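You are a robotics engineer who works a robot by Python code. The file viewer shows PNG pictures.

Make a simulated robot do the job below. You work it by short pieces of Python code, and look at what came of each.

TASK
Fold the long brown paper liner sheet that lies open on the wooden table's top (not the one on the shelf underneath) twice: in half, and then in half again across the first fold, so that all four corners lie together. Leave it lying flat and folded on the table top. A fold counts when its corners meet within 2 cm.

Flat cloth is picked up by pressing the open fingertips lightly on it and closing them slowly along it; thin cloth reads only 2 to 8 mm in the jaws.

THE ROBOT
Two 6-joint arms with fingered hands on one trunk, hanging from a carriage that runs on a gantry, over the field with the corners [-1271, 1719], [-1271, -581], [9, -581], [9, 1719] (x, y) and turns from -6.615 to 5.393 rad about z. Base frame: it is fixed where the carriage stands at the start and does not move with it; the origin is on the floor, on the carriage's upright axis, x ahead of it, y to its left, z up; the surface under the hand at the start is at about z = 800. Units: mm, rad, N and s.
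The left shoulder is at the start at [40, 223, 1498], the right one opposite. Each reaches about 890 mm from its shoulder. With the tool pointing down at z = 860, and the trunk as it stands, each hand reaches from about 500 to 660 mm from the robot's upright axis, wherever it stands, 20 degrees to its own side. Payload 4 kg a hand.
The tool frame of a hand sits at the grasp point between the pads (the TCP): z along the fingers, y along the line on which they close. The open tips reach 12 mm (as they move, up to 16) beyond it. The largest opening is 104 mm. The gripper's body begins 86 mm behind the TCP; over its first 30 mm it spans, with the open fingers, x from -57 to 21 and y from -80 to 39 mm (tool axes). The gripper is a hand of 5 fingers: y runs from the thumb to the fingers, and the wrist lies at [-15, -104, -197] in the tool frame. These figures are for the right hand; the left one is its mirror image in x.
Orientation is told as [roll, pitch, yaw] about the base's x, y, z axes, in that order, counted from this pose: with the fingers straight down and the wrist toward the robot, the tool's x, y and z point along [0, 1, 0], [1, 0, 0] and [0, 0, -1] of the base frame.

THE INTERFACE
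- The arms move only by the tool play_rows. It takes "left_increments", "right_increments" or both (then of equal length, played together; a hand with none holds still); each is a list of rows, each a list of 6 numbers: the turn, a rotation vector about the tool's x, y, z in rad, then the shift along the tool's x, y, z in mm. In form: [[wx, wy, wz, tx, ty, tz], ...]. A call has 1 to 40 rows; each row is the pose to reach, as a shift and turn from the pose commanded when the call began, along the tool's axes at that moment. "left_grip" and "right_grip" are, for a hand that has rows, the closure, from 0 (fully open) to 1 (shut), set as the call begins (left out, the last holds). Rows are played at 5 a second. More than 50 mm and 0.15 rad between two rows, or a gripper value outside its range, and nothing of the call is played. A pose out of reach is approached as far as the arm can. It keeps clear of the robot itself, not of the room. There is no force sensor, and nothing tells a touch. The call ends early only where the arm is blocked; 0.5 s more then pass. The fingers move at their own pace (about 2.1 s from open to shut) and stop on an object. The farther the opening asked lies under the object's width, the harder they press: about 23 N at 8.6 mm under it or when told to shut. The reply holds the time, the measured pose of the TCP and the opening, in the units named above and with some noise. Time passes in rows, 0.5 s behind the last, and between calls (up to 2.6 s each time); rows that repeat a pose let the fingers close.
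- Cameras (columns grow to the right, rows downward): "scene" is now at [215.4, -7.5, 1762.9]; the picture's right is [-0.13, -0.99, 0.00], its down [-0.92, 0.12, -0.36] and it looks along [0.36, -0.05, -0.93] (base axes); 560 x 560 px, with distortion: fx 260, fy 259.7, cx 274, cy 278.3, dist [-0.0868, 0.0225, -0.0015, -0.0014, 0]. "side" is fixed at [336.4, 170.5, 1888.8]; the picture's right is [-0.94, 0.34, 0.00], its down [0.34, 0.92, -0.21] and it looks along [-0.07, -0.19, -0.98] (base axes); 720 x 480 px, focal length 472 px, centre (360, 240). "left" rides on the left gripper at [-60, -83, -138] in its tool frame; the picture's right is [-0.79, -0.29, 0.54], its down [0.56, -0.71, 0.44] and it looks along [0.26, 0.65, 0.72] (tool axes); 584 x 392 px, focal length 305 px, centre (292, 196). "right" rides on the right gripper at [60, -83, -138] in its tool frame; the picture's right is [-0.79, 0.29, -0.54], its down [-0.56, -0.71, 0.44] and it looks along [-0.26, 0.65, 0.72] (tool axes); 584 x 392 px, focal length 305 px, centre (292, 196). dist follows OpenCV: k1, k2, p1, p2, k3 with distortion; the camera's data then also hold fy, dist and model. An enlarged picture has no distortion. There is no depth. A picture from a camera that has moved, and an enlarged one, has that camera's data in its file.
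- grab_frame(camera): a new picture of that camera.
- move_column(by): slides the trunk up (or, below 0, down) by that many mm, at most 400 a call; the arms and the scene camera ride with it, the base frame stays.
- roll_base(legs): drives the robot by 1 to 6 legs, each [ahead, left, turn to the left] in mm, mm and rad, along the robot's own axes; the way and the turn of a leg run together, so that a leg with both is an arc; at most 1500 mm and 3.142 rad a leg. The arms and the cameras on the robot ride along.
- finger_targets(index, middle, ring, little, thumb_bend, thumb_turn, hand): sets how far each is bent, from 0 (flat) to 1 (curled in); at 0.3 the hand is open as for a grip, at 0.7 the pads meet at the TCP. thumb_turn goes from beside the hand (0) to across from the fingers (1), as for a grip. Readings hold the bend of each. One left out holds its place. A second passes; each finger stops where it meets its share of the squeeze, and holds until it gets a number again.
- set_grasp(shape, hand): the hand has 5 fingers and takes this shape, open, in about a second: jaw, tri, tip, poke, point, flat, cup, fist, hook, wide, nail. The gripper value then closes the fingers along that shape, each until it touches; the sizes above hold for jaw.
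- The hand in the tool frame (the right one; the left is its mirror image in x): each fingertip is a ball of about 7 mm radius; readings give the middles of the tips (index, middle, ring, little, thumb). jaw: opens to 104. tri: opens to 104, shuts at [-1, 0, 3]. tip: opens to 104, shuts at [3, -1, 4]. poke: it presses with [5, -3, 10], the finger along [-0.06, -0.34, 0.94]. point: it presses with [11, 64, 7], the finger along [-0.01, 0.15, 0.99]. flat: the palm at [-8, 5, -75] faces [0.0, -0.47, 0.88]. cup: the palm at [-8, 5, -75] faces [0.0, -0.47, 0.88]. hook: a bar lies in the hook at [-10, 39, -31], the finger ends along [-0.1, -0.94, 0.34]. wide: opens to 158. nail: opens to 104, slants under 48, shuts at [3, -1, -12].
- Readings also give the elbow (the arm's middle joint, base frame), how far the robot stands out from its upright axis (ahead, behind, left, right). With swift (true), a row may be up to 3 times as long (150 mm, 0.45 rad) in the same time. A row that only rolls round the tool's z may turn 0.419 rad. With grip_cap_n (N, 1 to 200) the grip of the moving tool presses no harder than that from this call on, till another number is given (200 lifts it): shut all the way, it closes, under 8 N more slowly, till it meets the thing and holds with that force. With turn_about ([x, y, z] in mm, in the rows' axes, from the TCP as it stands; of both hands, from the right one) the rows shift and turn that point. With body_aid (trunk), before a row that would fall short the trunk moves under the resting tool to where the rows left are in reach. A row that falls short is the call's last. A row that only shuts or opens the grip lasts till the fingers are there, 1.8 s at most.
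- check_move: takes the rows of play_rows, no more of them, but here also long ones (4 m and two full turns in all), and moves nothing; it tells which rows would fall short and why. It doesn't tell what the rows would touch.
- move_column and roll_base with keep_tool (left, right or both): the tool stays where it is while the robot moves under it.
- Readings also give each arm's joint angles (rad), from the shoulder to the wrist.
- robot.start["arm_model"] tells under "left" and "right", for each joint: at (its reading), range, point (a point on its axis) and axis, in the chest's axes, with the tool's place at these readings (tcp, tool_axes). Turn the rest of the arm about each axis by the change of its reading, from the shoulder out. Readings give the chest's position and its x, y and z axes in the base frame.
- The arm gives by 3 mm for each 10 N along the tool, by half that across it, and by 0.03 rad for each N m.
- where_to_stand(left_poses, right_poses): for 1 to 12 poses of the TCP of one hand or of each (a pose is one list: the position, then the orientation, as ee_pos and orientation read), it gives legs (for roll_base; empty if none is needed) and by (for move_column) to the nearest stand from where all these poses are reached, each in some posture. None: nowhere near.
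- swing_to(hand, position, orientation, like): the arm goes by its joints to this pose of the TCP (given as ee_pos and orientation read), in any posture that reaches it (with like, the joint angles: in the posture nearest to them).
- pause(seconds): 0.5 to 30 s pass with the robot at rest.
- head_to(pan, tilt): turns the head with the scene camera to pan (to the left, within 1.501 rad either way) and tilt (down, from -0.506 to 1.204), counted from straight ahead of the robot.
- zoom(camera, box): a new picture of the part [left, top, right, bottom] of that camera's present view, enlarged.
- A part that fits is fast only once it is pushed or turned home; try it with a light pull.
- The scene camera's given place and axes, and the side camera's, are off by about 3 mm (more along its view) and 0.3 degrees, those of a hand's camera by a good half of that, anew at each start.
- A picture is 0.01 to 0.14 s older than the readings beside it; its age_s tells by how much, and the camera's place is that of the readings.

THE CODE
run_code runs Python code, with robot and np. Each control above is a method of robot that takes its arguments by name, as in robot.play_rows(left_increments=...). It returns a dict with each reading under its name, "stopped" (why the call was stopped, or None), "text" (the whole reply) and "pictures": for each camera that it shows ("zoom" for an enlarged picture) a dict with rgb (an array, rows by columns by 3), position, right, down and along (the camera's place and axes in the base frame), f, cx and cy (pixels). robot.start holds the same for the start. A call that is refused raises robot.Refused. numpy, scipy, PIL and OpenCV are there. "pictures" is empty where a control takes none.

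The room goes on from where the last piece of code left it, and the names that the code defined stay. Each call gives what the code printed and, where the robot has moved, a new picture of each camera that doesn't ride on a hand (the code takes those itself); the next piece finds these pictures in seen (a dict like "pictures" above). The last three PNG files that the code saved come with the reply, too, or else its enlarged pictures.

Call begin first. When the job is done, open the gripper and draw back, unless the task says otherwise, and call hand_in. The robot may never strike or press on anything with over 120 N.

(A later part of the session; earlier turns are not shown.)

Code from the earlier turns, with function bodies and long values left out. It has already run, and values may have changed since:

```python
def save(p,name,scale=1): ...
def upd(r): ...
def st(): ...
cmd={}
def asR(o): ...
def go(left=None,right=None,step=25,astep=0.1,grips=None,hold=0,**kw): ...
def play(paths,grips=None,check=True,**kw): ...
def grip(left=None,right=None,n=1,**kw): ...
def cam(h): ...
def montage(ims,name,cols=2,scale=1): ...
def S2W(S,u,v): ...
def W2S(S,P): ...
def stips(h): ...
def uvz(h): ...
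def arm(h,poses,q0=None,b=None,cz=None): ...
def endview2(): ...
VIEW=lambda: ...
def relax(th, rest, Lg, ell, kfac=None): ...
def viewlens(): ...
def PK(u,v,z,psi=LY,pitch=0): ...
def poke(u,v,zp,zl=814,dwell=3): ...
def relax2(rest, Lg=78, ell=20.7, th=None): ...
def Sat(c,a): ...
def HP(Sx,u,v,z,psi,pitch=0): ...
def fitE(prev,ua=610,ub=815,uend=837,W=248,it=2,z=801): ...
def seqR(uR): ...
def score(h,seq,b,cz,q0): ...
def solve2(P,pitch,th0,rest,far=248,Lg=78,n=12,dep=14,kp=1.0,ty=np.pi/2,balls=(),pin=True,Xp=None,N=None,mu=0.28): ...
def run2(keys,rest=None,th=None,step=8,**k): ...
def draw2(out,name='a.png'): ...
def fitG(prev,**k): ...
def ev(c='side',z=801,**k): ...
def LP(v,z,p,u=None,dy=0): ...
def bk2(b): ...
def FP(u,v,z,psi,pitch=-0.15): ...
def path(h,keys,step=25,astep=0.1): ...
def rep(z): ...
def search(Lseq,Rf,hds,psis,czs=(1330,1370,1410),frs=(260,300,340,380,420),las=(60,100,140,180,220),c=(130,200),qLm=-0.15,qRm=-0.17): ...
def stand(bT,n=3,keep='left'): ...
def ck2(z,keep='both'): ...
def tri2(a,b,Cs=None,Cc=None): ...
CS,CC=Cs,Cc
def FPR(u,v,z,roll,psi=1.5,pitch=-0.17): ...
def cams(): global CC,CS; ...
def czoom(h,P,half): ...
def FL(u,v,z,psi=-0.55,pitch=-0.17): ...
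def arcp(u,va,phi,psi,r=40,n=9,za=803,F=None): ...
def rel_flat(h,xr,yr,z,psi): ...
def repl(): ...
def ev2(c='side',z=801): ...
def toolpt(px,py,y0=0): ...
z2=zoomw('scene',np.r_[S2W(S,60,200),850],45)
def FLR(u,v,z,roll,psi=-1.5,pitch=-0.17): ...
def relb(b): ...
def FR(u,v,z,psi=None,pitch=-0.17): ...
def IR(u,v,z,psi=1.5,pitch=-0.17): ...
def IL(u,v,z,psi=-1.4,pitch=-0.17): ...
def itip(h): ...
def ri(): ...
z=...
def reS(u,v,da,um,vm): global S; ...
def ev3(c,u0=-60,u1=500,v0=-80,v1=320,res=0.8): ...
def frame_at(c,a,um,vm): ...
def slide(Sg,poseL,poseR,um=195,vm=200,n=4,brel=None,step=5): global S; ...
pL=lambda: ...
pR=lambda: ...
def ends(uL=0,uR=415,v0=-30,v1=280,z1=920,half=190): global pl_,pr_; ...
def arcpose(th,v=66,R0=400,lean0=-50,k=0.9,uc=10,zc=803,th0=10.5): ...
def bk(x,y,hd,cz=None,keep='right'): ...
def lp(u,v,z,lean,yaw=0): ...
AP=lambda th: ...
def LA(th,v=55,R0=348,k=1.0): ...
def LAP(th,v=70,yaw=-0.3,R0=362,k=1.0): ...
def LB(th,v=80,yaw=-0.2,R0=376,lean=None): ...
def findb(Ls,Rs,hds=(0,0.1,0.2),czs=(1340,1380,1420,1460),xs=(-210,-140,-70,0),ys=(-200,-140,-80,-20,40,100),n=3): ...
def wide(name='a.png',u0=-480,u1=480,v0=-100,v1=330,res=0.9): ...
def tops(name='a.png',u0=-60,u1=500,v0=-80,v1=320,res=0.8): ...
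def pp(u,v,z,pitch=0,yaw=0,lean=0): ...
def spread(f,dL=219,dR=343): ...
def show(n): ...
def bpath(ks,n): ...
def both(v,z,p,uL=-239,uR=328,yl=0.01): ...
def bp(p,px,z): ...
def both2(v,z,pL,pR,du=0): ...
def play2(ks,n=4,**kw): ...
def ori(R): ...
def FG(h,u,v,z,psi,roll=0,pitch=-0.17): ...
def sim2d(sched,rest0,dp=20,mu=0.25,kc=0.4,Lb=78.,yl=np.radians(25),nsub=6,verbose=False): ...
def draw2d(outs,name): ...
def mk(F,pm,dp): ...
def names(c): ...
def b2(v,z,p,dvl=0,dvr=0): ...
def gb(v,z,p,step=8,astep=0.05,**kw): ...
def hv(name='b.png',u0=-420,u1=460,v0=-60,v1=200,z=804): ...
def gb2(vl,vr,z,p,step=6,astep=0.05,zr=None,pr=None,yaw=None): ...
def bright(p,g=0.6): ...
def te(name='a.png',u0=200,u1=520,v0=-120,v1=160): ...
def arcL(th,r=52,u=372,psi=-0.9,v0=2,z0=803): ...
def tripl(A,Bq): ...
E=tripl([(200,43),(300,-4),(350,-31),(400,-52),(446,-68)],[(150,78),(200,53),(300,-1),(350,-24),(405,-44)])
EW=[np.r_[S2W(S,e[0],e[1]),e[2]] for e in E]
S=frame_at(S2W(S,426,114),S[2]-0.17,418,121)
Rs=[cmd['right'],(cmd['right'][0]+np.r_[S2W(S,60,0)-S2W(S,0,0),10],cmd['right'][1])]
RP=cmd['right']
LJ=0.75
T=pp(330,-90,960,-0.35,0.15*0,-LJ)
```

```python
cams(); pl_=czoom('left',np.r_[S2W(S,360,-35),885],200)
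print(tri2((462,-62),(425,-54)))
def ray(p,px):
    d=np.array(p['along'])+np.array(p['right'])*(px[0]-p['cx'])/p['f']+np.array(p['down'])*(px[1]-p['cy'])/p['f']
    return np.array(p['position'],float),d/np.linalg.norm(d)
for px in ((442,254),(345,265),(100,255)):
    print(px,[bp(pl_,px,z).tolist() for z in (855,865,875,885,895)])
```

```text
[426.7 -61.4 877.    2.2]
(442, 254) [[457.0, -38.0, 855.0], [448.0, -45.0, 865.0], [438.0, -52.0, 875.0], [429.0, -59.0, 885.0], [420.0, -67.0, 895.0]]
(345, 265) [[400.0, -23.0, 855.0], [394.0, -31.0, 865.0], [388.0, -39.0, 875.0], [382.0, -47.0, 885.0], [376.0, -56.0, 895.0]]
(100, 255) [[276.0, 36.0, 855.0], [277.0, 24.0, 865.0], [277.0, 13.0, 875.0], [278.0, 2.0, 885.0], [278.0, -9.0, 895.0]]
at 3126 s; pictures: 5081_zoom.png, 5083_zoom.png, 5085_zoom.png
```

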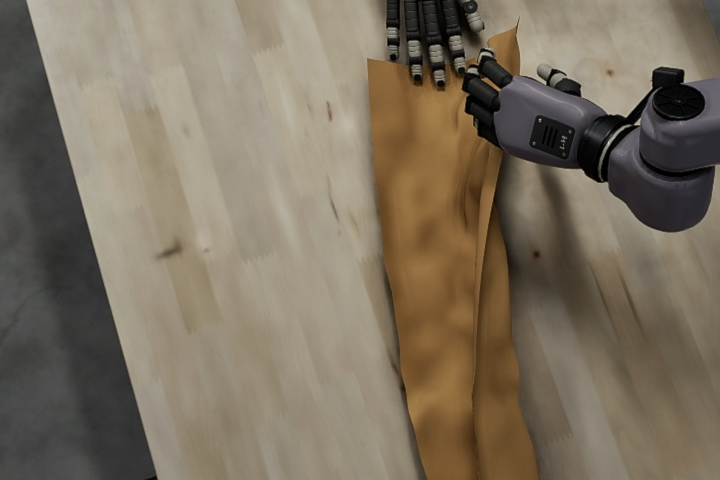

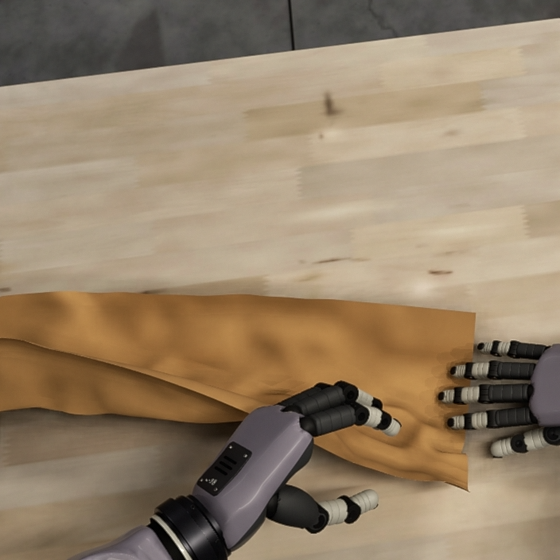

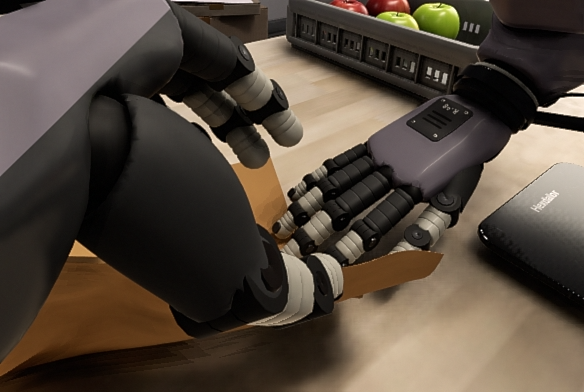

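```python
import inspect
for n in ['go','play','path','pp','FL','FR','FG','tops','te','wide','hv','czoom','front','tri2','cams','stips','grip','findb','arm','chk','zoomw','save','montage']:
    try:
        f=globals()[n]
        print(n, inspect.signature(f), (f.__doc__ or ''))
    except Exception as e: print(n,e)
print(S)
st()
```

```text
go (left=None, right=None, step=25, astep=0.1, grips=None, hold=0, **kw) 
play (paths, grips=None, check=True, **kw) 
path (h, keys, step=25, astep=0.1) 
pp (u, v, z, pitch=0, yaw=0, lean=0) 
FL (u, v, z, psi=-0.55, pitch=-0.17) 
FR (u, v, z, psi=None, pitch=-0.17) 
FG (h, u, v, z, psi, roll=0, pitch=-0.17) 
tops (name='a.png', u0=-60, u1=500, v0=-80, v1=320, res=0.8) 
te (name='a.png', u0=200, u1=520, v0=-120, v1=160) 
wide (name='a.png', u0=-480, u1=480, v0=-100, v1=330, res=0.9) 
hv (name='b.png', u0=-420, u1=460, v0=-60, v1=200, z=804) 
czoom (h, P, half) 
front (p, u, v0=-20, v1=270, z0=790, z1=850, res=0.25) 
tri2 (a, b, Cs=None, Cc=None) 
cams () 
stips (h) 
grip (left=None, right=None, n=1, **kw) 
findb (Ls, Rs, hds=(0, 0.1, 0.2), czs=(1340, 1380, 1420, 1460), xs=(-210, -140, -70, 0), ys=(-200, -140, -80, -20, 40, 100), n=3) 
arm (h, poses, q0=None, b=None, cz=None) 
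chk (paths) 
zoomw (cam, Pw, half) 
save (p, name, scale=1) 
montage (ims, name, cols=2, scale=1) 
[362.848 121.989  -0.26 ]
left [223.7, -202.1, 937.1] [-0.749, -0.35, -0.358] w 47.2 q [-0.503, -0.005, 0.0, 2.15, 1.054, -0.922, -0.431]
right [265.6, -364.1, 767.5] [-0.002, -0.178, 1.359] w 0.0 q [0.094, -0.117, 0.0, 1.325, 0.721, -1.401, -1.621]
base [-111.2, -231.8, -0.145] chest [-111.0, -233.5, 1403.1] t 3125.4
at 3126 s; pictures: none, as the robot has not moved
```

```python
te('a.png')
pl=cam('left'); pr=cam('right')
montage([bright(pl['rgb']) if False else pl['rgb'],pr['rgb']],'b.png',2)
wide('c.png')
```

```text
at 3126 s; pictures: a.png, b.png, c.png
```

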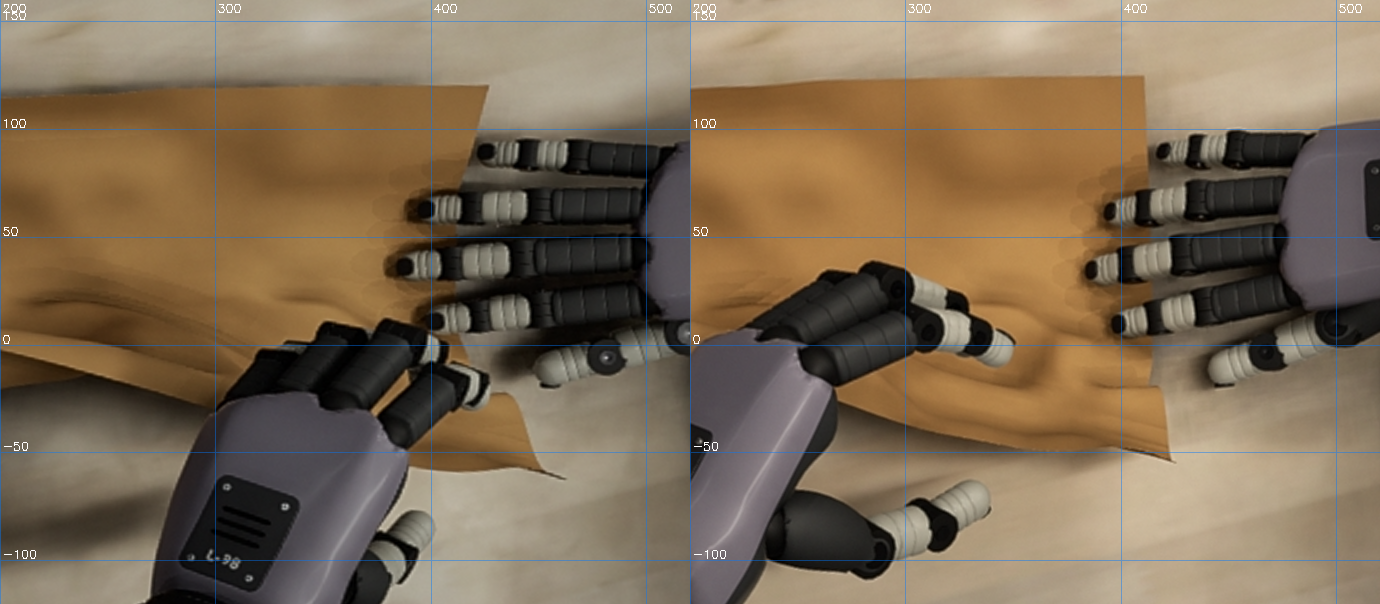

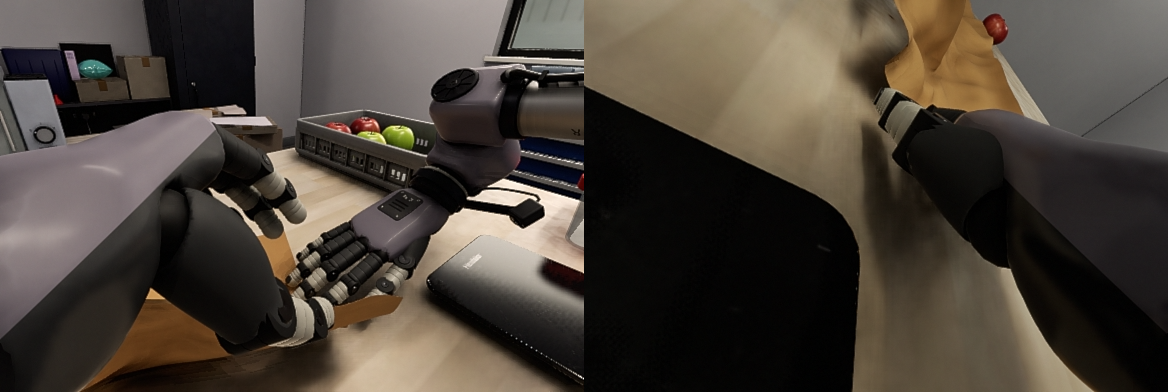

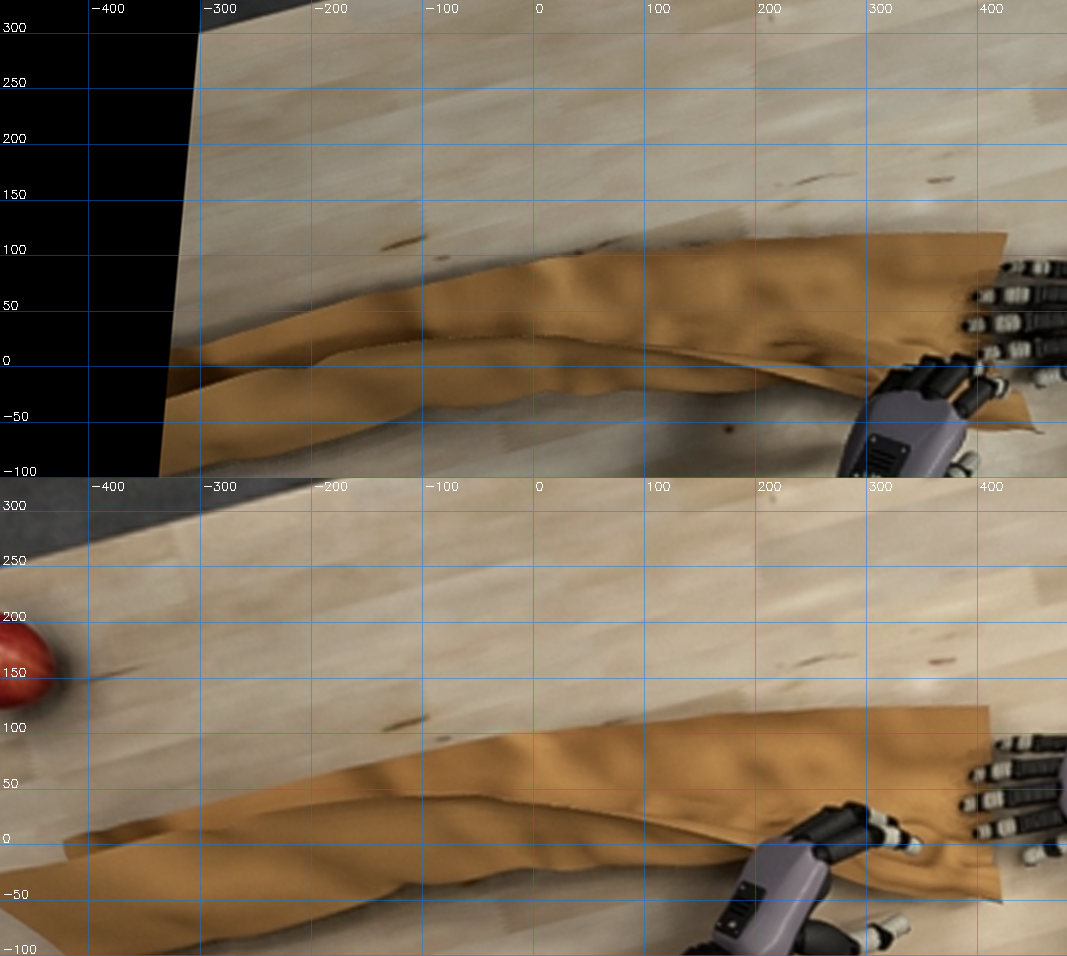

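```python
print(stips('left'))
r=go(left=[pp(350,-47,895,-0.3,-0.1,-LJ),pp(350,-44,868,-0.25,-0.1,-LJ)],step=12)
st()
print(stips('left'))
te('a.png')
pl=cam('left'); pr=cam('right')
montage([pl['rgb'],pr['rgb']],'b.png',2)
```

```text
[[361.0, -24.0, 950.0], [348.0, -18.0, 938.0], [332.0, -13.0, 929.0], [308.0, -9.0, 923.0], [349.0, -80.0, 924.0]]
Traceback (most recent call last):
  File "code439", line 2, in <module>
    r=go(left=[pp(350,-47,895,-0.3,-0.1,-LJ),pp(350,-44,868,-0.25,-0.1,-LJ)],step=12)
  File "code7", line 35, in go
    T[h]=(np.array(t[0],float),cmd[h][1] if len(t)<2 or t[1] is None else asR(t[1]))
          ~~~~~~~~^^^^^^^^^^^^
ValueError: setting an array element with a sequence. The requested array has an inhomogeneous shape after 2 dimensions. The detected shape was (2, 3) + inhomogeneous part.
at 3126 s; pictures: none, as the robot has not moved
```

```python
r=go(left=pp(350,-47,895,-0.3,-0.1,-LJ),step=12)
r=go(left=pp(350,-44,868,-0.25,-0.1,-LJ),step=12)
st()
print(stips('left'))
te('a.png')
pl=cam('left'); pr=cam('right')
montage([pl['rgb'],pr['rgb']],'b.png',2)
```

```text
left [230.8, -205.5, 868.2] [-0.751, -0.254, -0.36] w 47.2 q [-0.414, -0.012, 0.0, 1.925, 1.058, -0.902, -0.482]
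right [265.7, -364.1, 767.7] [-0.002, -0.179, 1.359] w 0.0 q [0.094, -0.115, 0.0, 1.325, 0.721, -1.401, -1.621]
base [-111.2, -231.9, -0.145] chest [-111.0, -233.6, 1403.1] t 3128.2
[[362.0, -15.0, 879.0], [349.0, -11.0, 866.0], [334.0, -7.0, 856.0], [309.0, -2.0, 851.0], [350.0, -73.0, 858.0]]
at 3129 s; pictures: scene, side, a.png, b.png
```

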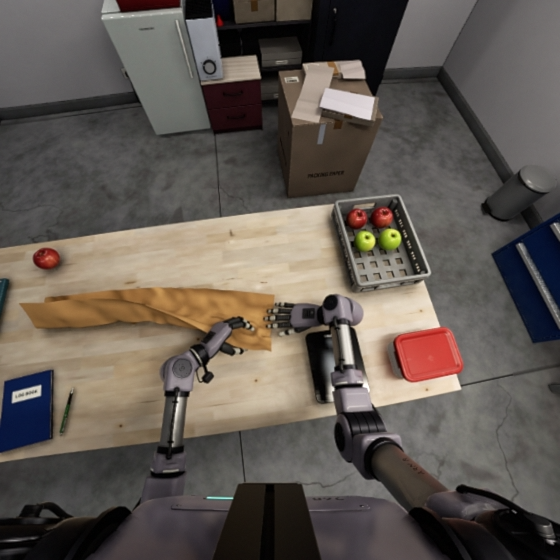

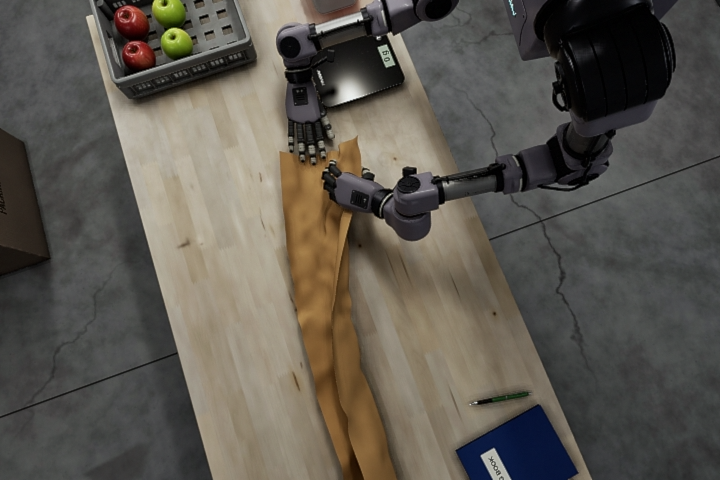

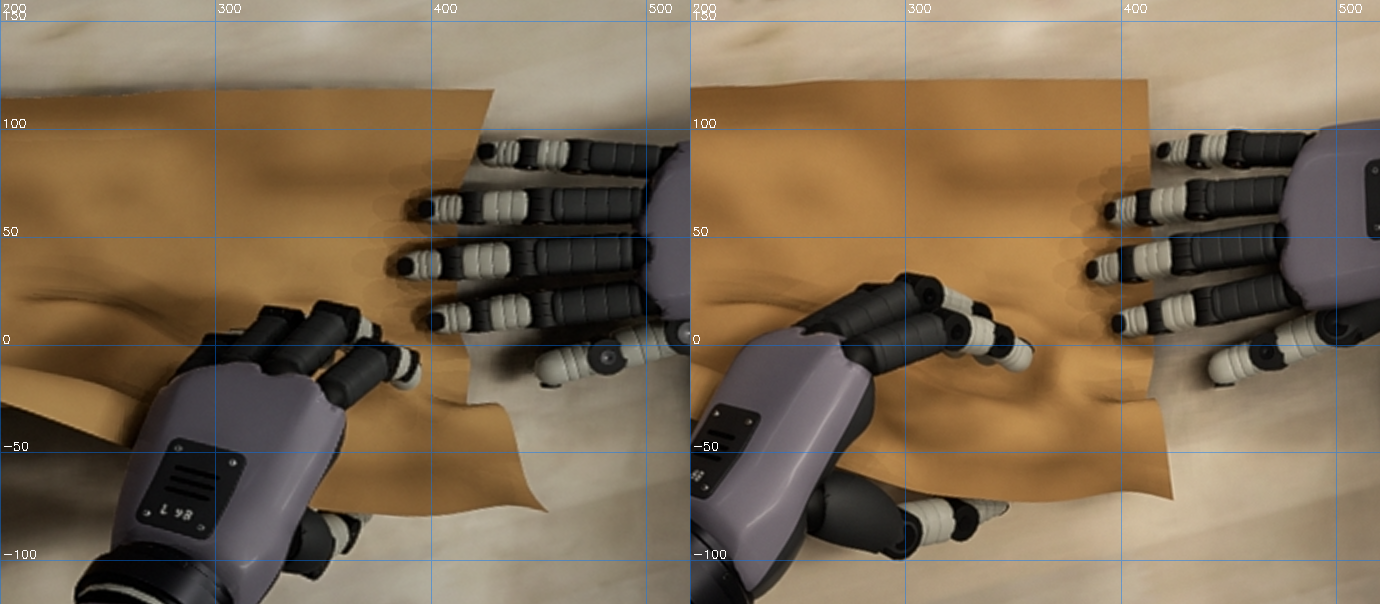

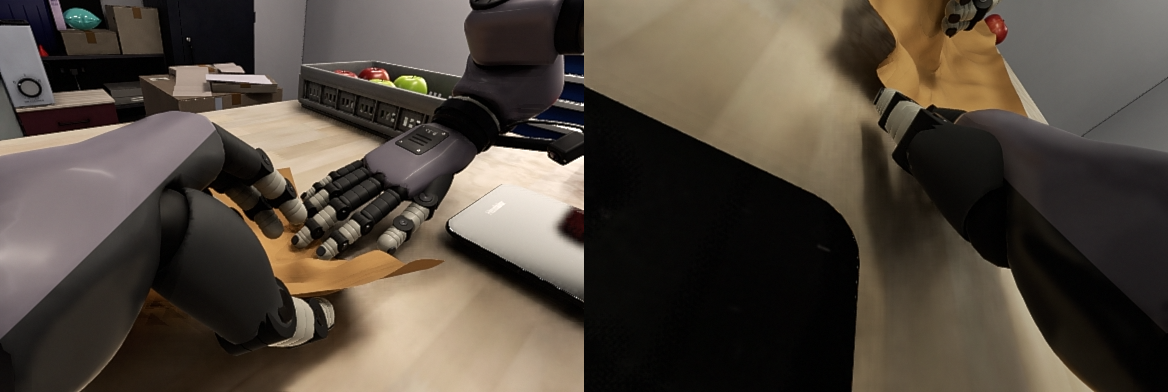

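```python
print(tri2((454,-77),(424,-71)))
print(tri2((428,118),(412,123)))
z=czoom('left',S2W(350,-65,868) if True else None,70)
save(z,'a.png')
```

```text
[425.5 -75.8 863.    2. ]
[413.3 112.7 835.    0.9]
Traceback (most recent call last):
  File "code441", line 3, in <module>
    z=czoom('left',S2W(350,-65,868) if True else None,70)
                   ~~~^^^^^^^^^^^^^
  File "code18", line 6, in S2W
    x,y,a=S; return np.array([x,y])+u*np.array([np.sin(a),-np.cos(a)])+v*np.array([np.cos(a),np.sin(a)])
    ^^^^^
TypeError: cannot unpack non-iterable int object
at 3129 s; pictures: none, as the robot has not moved
```

```python
def P3(u,v,z): return np.r_[S2W(u,v),z]
z=czoom('left',P3(360,-55,865),80)
print(type(z))
save(z,'a.png')
z2=czoom('right',P3(360,-40,850),90)
save(z2,'b.png')
```

```text
Traceback (most recent call last):
  File "code442", line 2, in <module>
    z=czoom('left',P3(360,-55,865),80)
                   ~~^^^^^^^^^^^^^
  File "code442", line 1, in P3
    def P3(u,v,z): return np.r_[S2W(u,v),z]
                                ~~~^^^^^
TypeError: S2W() missing 1 required positional argument: 'v'
at 3129 s; pictures: none, as the robot has not moved
```

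```python
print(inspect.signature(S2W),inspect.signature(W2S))
def P3(u,v,z): return np.r_[S2W(S,u,v),z]
z=czoom('left',P3(360,-55,865),80)
print(type(z))
save(z,'a.png')
z2=czoom('right',P3(360,-40,850),90)
save(z2,'b.png')
```

```text
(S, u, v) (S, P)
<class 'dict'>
at 3129 s; pictures: a.png, b.png
```

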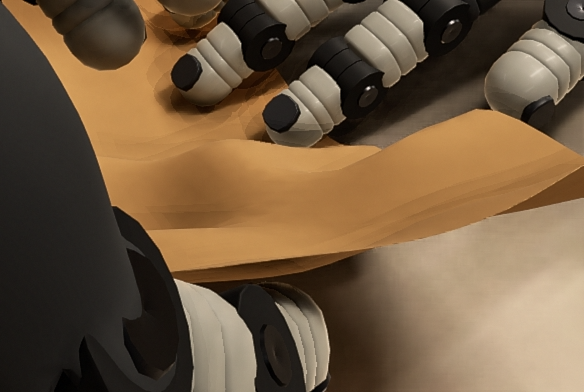

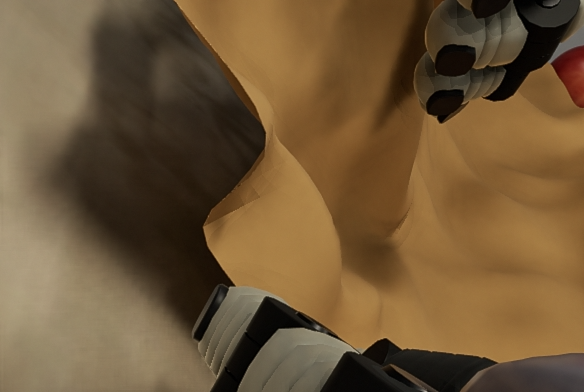

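```python
r=go(left=pp(350,-49,866,-0.33,-0.1,-LJ),step=8)
grip(left=1.0,n=8,grip_cap_n=8)
st()
print(stips('left'))
te('a.png')
z=czoom('left',P3(360,-45,865),90)
z2=czoom('right',P3(360,-40,850),90)
montage([z['rgb'],z2['rgb']],'b.png',2)
```

```text
left [226.9, -202.5, 866.3] [-0.745, -0.328, -0.361] w 0.0 q [-0.436, 0.014, 0.0, 1.908, 1.178, -0.846, -0.611]
right [265.7, -364.2, 767.5] [-0.001, -0.18, 1.359] w 0.0 q [0.094, -0.117, 0.0, 1.325, 0.719, -1.4, -1.62]
base [-111.2, -231.8, -0.145] chest [-110.9, -233.6, 1403.1] t 3133.8
[[356.0, -46.0, 868.0], [344.0, -43.0, 857.0], [331.0, -40.0, 849.0], [309.0, -34.0, 847.0], [350.0, -58.0, 860.0]]
at 3134 s; pictures: scene, side, a.png, b.png
```

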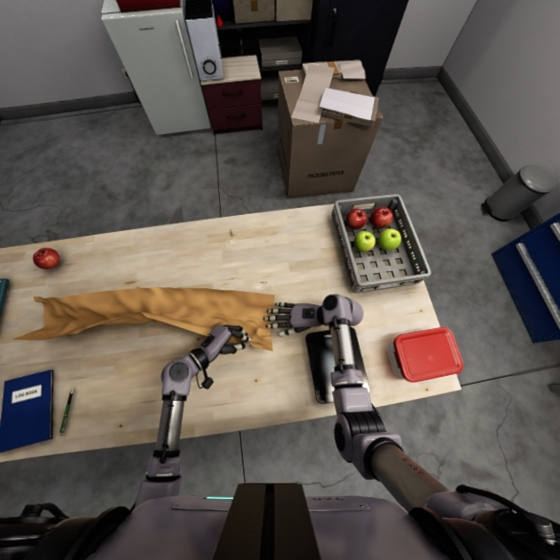

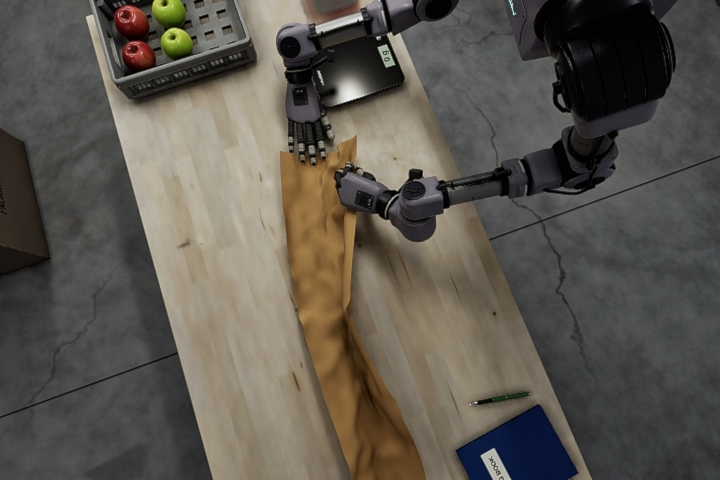

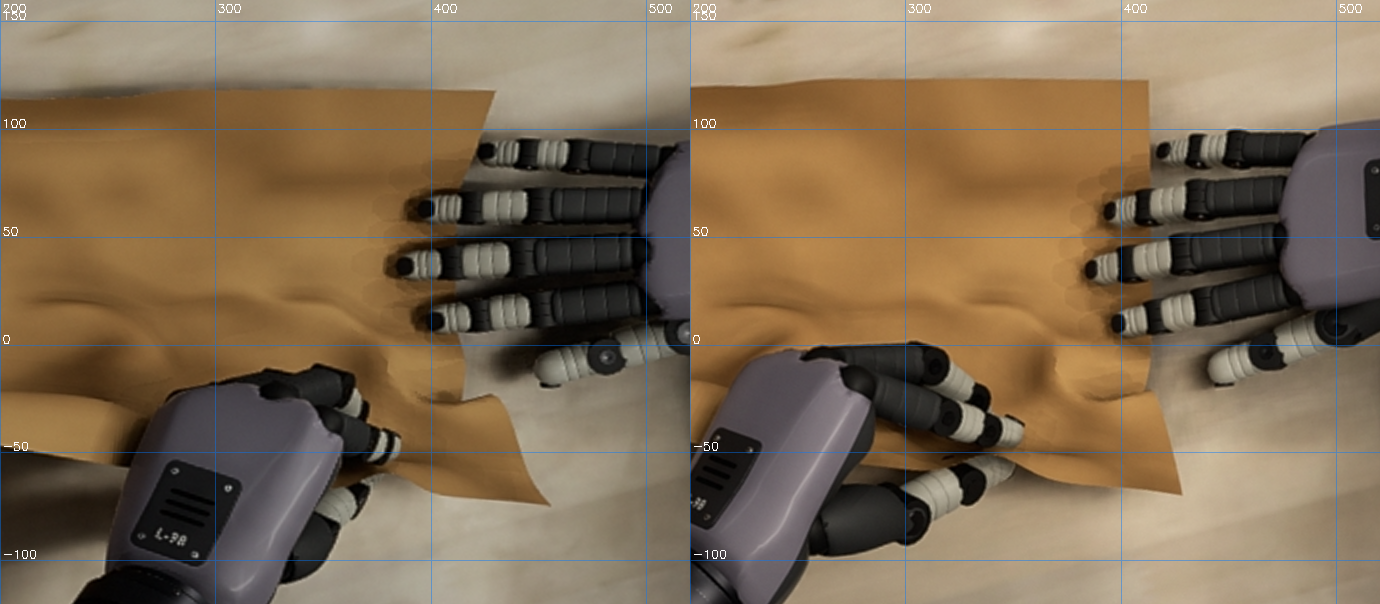

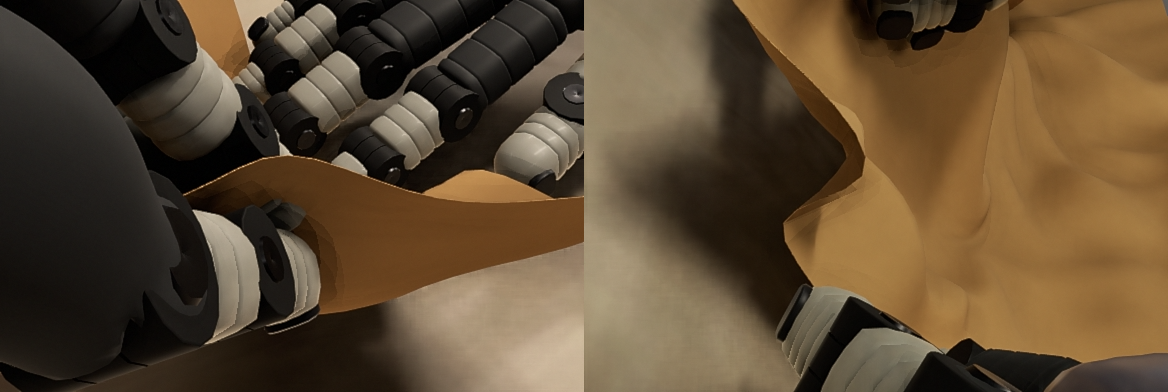

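```python
wide('c.png',u0=-520,u1=480,v0=-240,v1=200)
```

```text
at 3134 s; pictures: c.png
```

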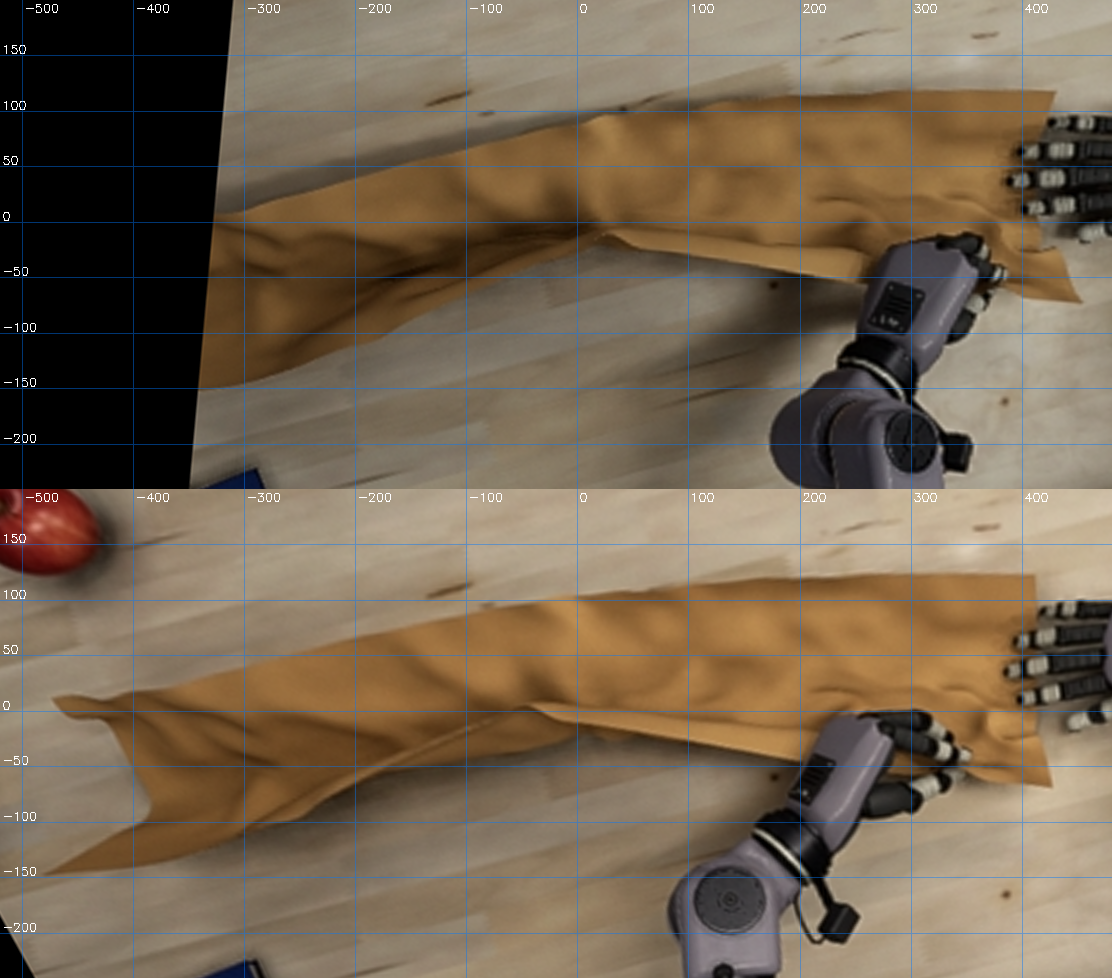

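```python
keys=[pp(350,-35,890,-0.2,-0.1,-LJ),pp(350,-10,903,0.05,-0.1,-LJ),pp(350,20,902,0.3,-0.1,-LJ)]
print(arm('left',keys+[pp(350,60,885,0.6,-0.1,-LJ),pp(350,90,860,0.9,-0.1,-LJ),pp(350,105,825,0.85,-0.1,-LJ)]))
P=path('left',keys,step=8,astep=0.06)
r=play({'left':P})
st()
te('a.png')
z=czoom('left',P3(380,10,865),100)
z2=czoom('right',P3(360,-20,850),100)
montage([z['rgb'],z2['rgb']],'b.png',2)
wide('c.png',u0=-520,u1=480,v0=-240,v1=200)
```

```text
[[ 0.     0.347  0.346 -0.389 -0.055  0.     1.99   0.926 -0.995 -0.345]
 [ 0.     0.389  0.271 -0.238 -0.131  0.     1.978  0.659 -1.266 -0.048]
 [ 0.     0.425  0.236 -0.044 -0.166  0.     1.834  0.514 -1.485  0.148]
 [ 0.     0.447  0.236  0.217 -0.166  0.     1.487  0.44  -1.627  0.31 ]
 [ 0.     0.253  0.252  0.515 -0.149  0.     0.94   0.428 -1.63   0.4  ]
 [ 0.     0.14   0.266  0.625 -0.135  0.     0.64   0.46  -1.416  0.291]]
left [293.5, -220.9, 903.7] [-0.75, 0.296, -0.355] w 0.0 q [-0.051, -0.152, 0.0, 1.843, 0.527, -1.48, 0.155]
right [266.1, -364.7, 769.2] [-0.002, -0.181, 1.359] w 95.9 q [0.094, -0.115, 0.0, 1.325, 0.723, -1.401, -1.62]
base [-111.2, -231.8, -0.145] chest [-111.0, -233.6, 1403.1] t 3137.4
at 3138 s; pictures: scene, side, a.png, b.png, c.png
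```

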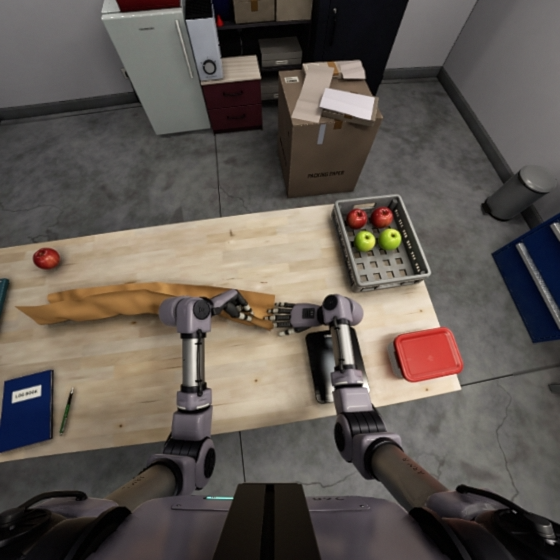

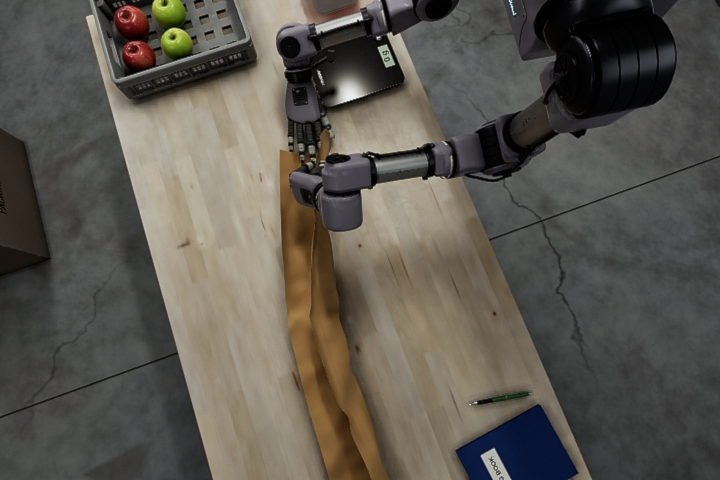

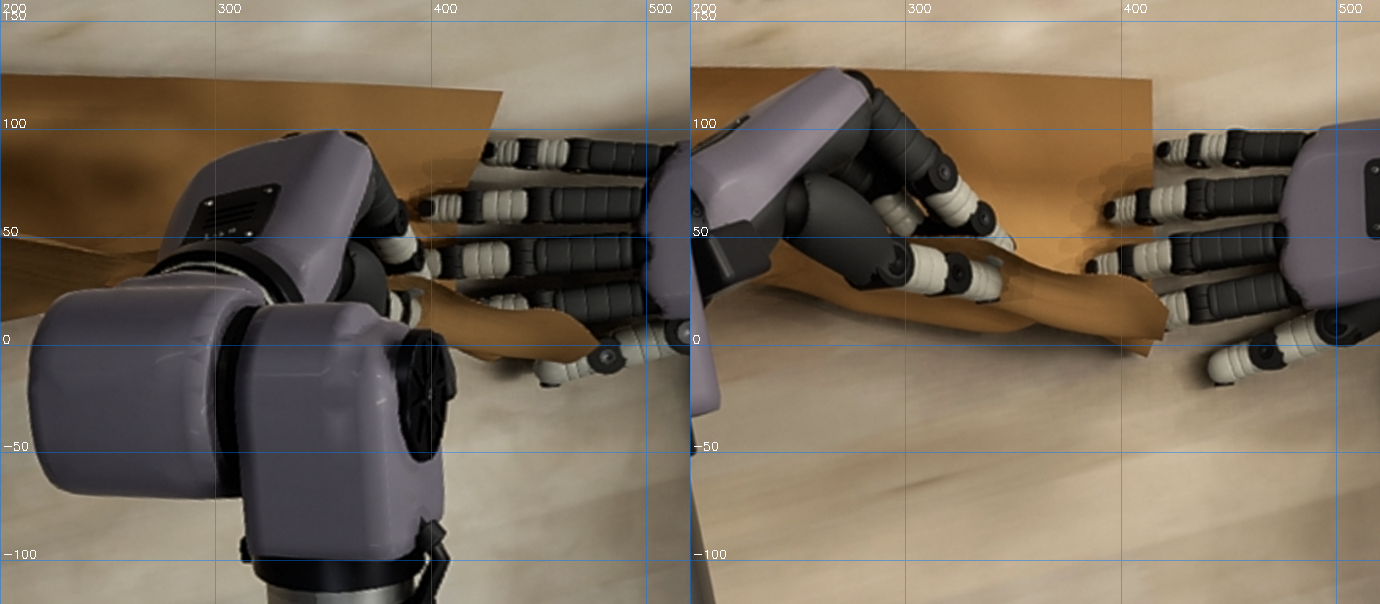

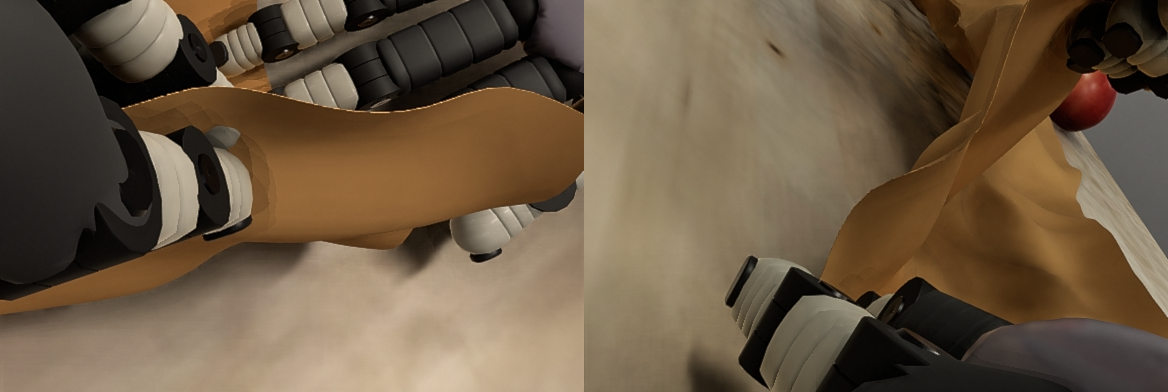

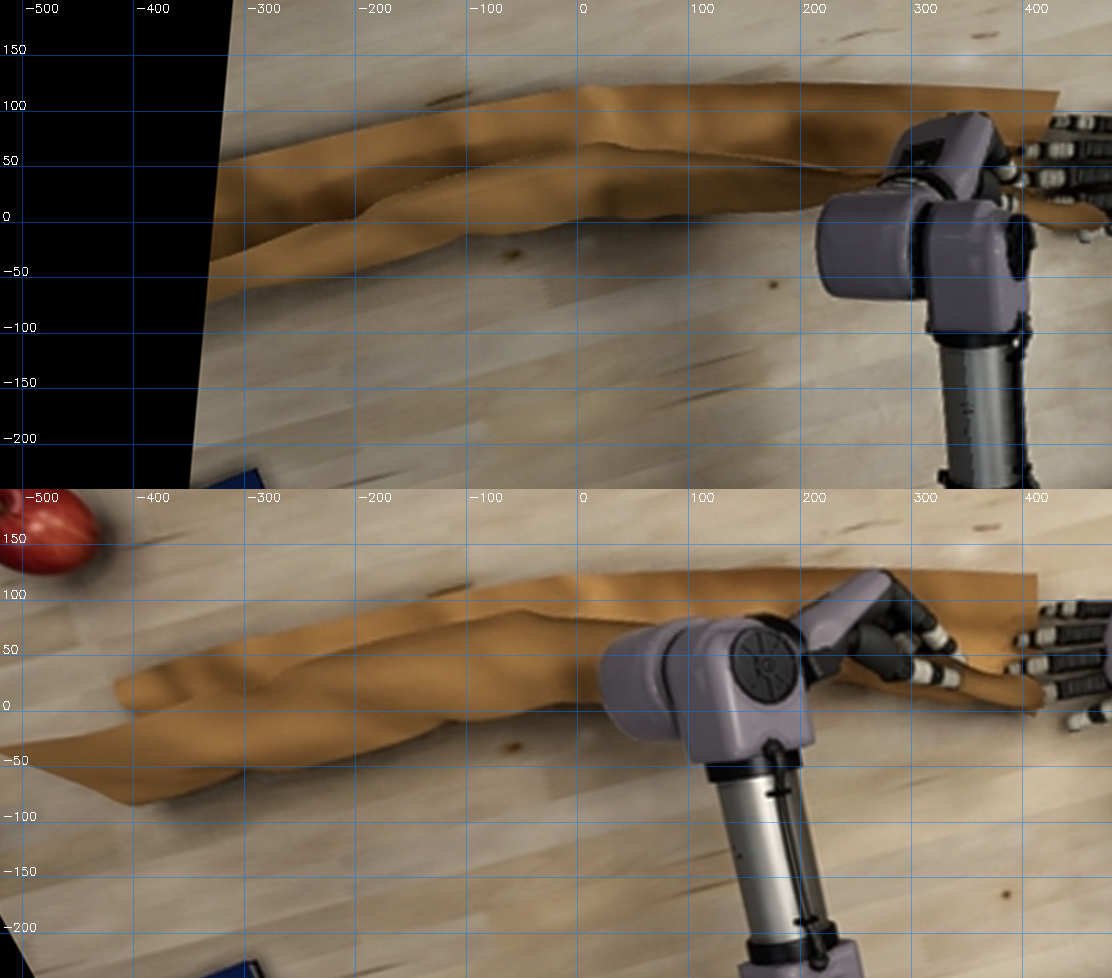

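```python
keys=[pp(350,55,889,0.55,-0.1,-LJ),pp(350,80,868,0.8,-0.1,-LJ)]
P=path('left',keys,step=8,astep=0.06)
r=play({'left':P})
st(); print(stips('left'))
te('a.png')
z=czoom('left',P3(390,50,850),110)
z2=czoom('right',P3(380,20,840),90)
montage([z['rgb'],z2['rgb']],'b.png',2)
wide('c.png',u0=-520,u1=480,v0=-200,v1=240)
```

```text
left [350.0, -235.8, 868.4] [-0.751, 0.801, -0.354] w 0.0 q [0.391, -0.148, 0.0, 1.176, 0.435, -1.653, 0.386]
right [266.2, -364.7, 769.2] [-0.001, -0.181, 1.359] w 0.1 q [0.094, -0.117, 0.0, 1.325, 0.721, -1.401, -1.618]
base [-111.2, -231.9, -0.145] chest [-111.0, -233.7, 1403.1] t 3140.2
[[356.0, 82.0, 866.0], [344.0, 75.0, 860.0], [330.0, 68.0, 855.0], [309.0, 69.0, 853.0], [350.0, 71.0, 873.0]]
at 3141 s; pictures: scene, side, a.png, b.png, c.png
```

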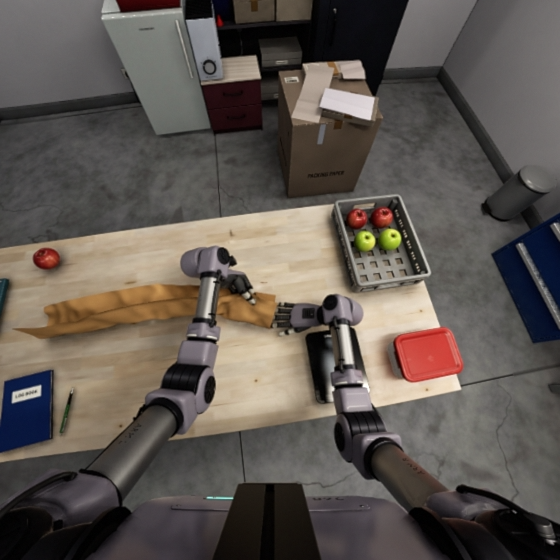

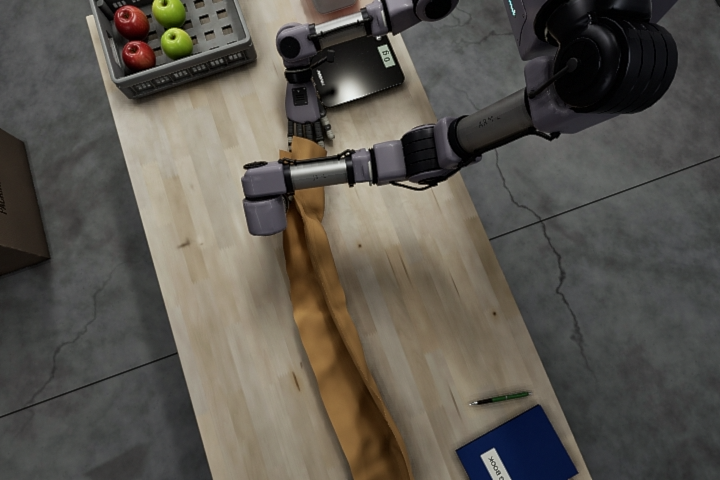

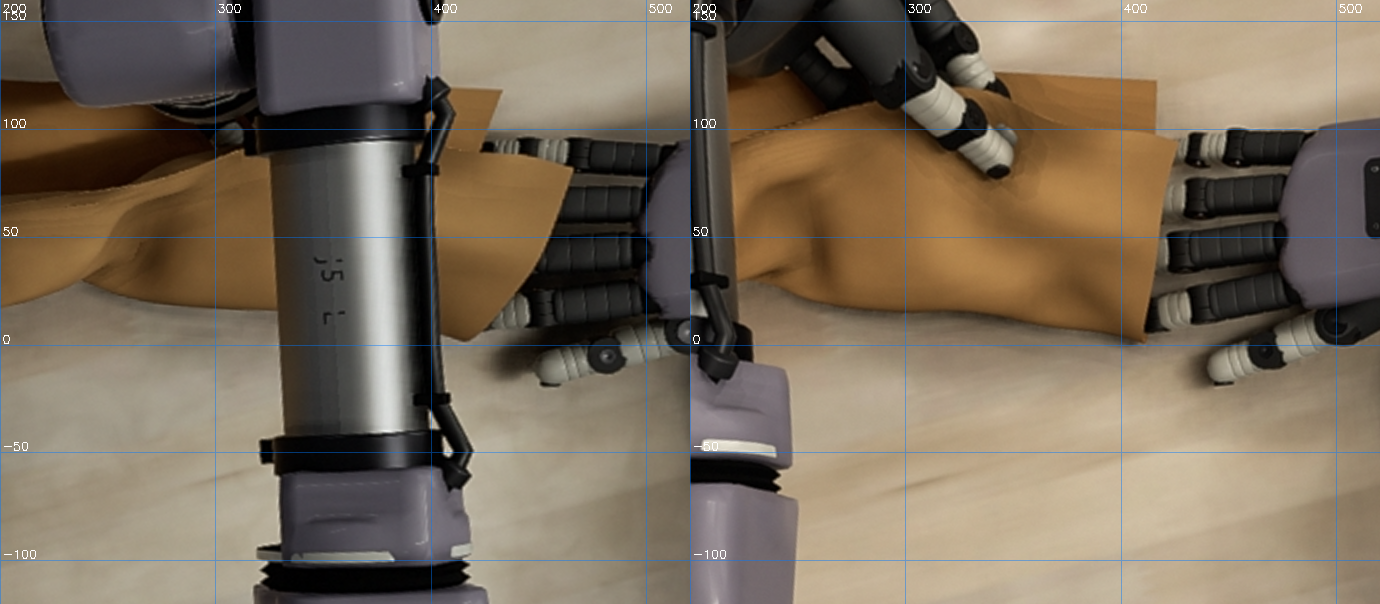

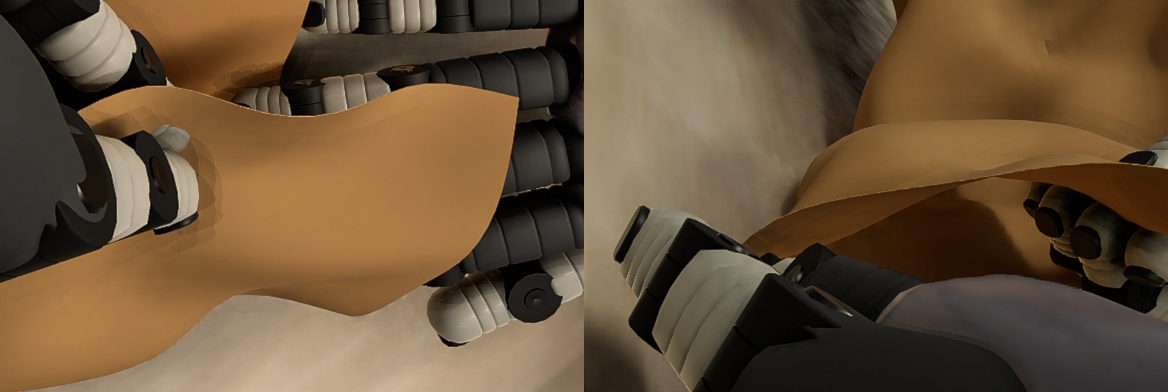

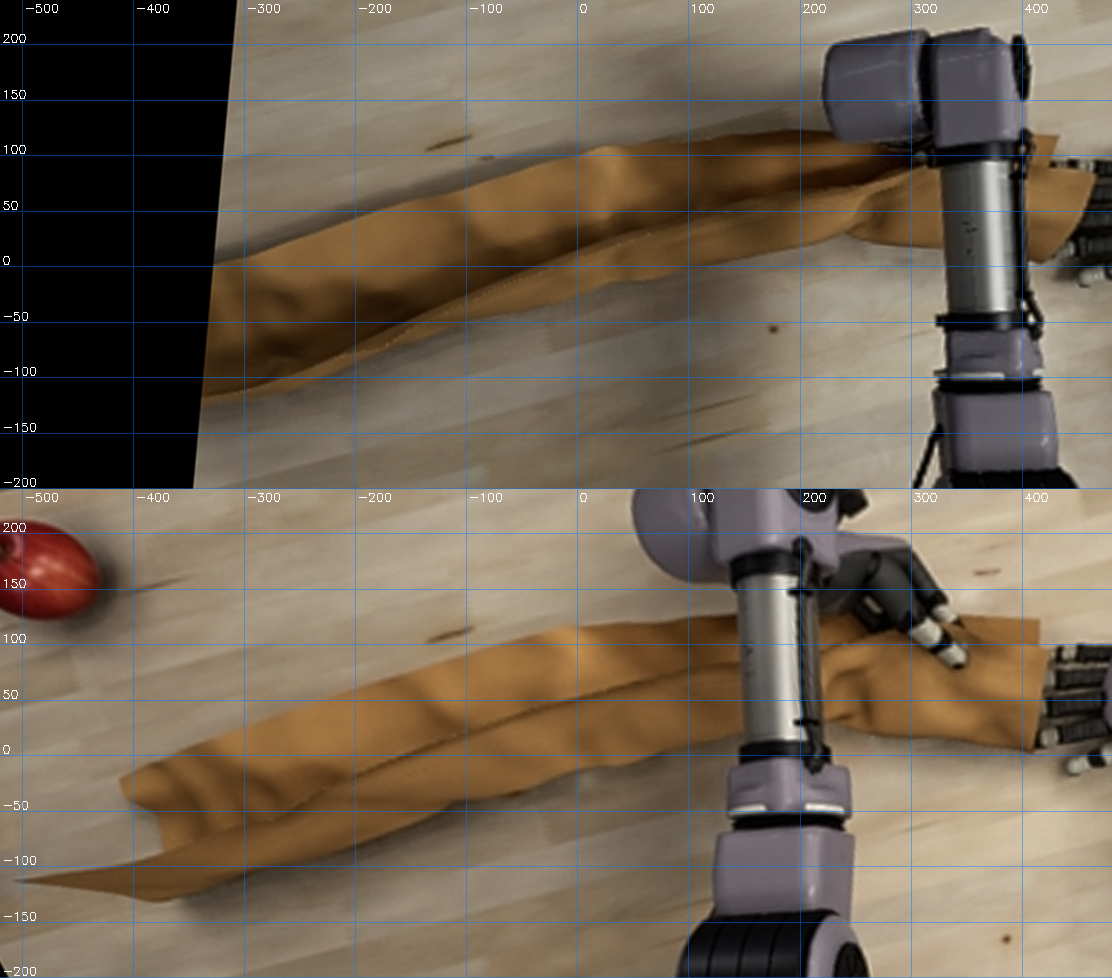

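```python
print('top',tri2((466,82),(425,95)))
print('base',tri2((433,118),(416,122)))
print('fold',tri2((417,2),(411,1)))
print('kink',tri2((240,29),(226,28)))
keys=[pp(350,105,825,0.85,-0.1,-LJ)]
Rk=keys[0][1]
tipsL=np.array([[-6,7,4],[10,7,4],[26,8,0],[45,9,-12],[0,-8,3]])
for pit,z in [(0.85,825),(0.7,825),(0.85,835),(0.6,830)]:
    k=pp(350,100,z,pit,-0.1,-LJ)
    Rm=asR(k[1]); Rm=Rm.as_matrix() if hasattr(Rm,'as_matrix') else Rm
    W=k[0]+tipsL@Rm.T
    print(pit,z,[np.round(uvz(w)).tolist() for w in W], arm('left',[k])[0][:2])
```

```text
top [426.9  72.  884.5   1.6]
base [417.4 112.  836.    2.1]
fold [411.8   0.3 812.5   2.7]
kink [232.9  25.1 826.    4.8]
Traceback (most recent call last):
  File "code448", line 12, in <module>
    print(pit,z,[np.round(uvz(w)).tolist() for w in W], arm('left',[k])[0][:2])
                          ~~~^^^
  File "code69", line 4, in uvz
    def uvz(h): return np.round(np.r_[W2S(S,cmd[h][0]),cmd[h][0][2]],1)
                                            ~~~^^^
TypeError: unhashable type: 'numpy.ndarray'
at 3141 s; pictures: none, as the robot has not moved
```

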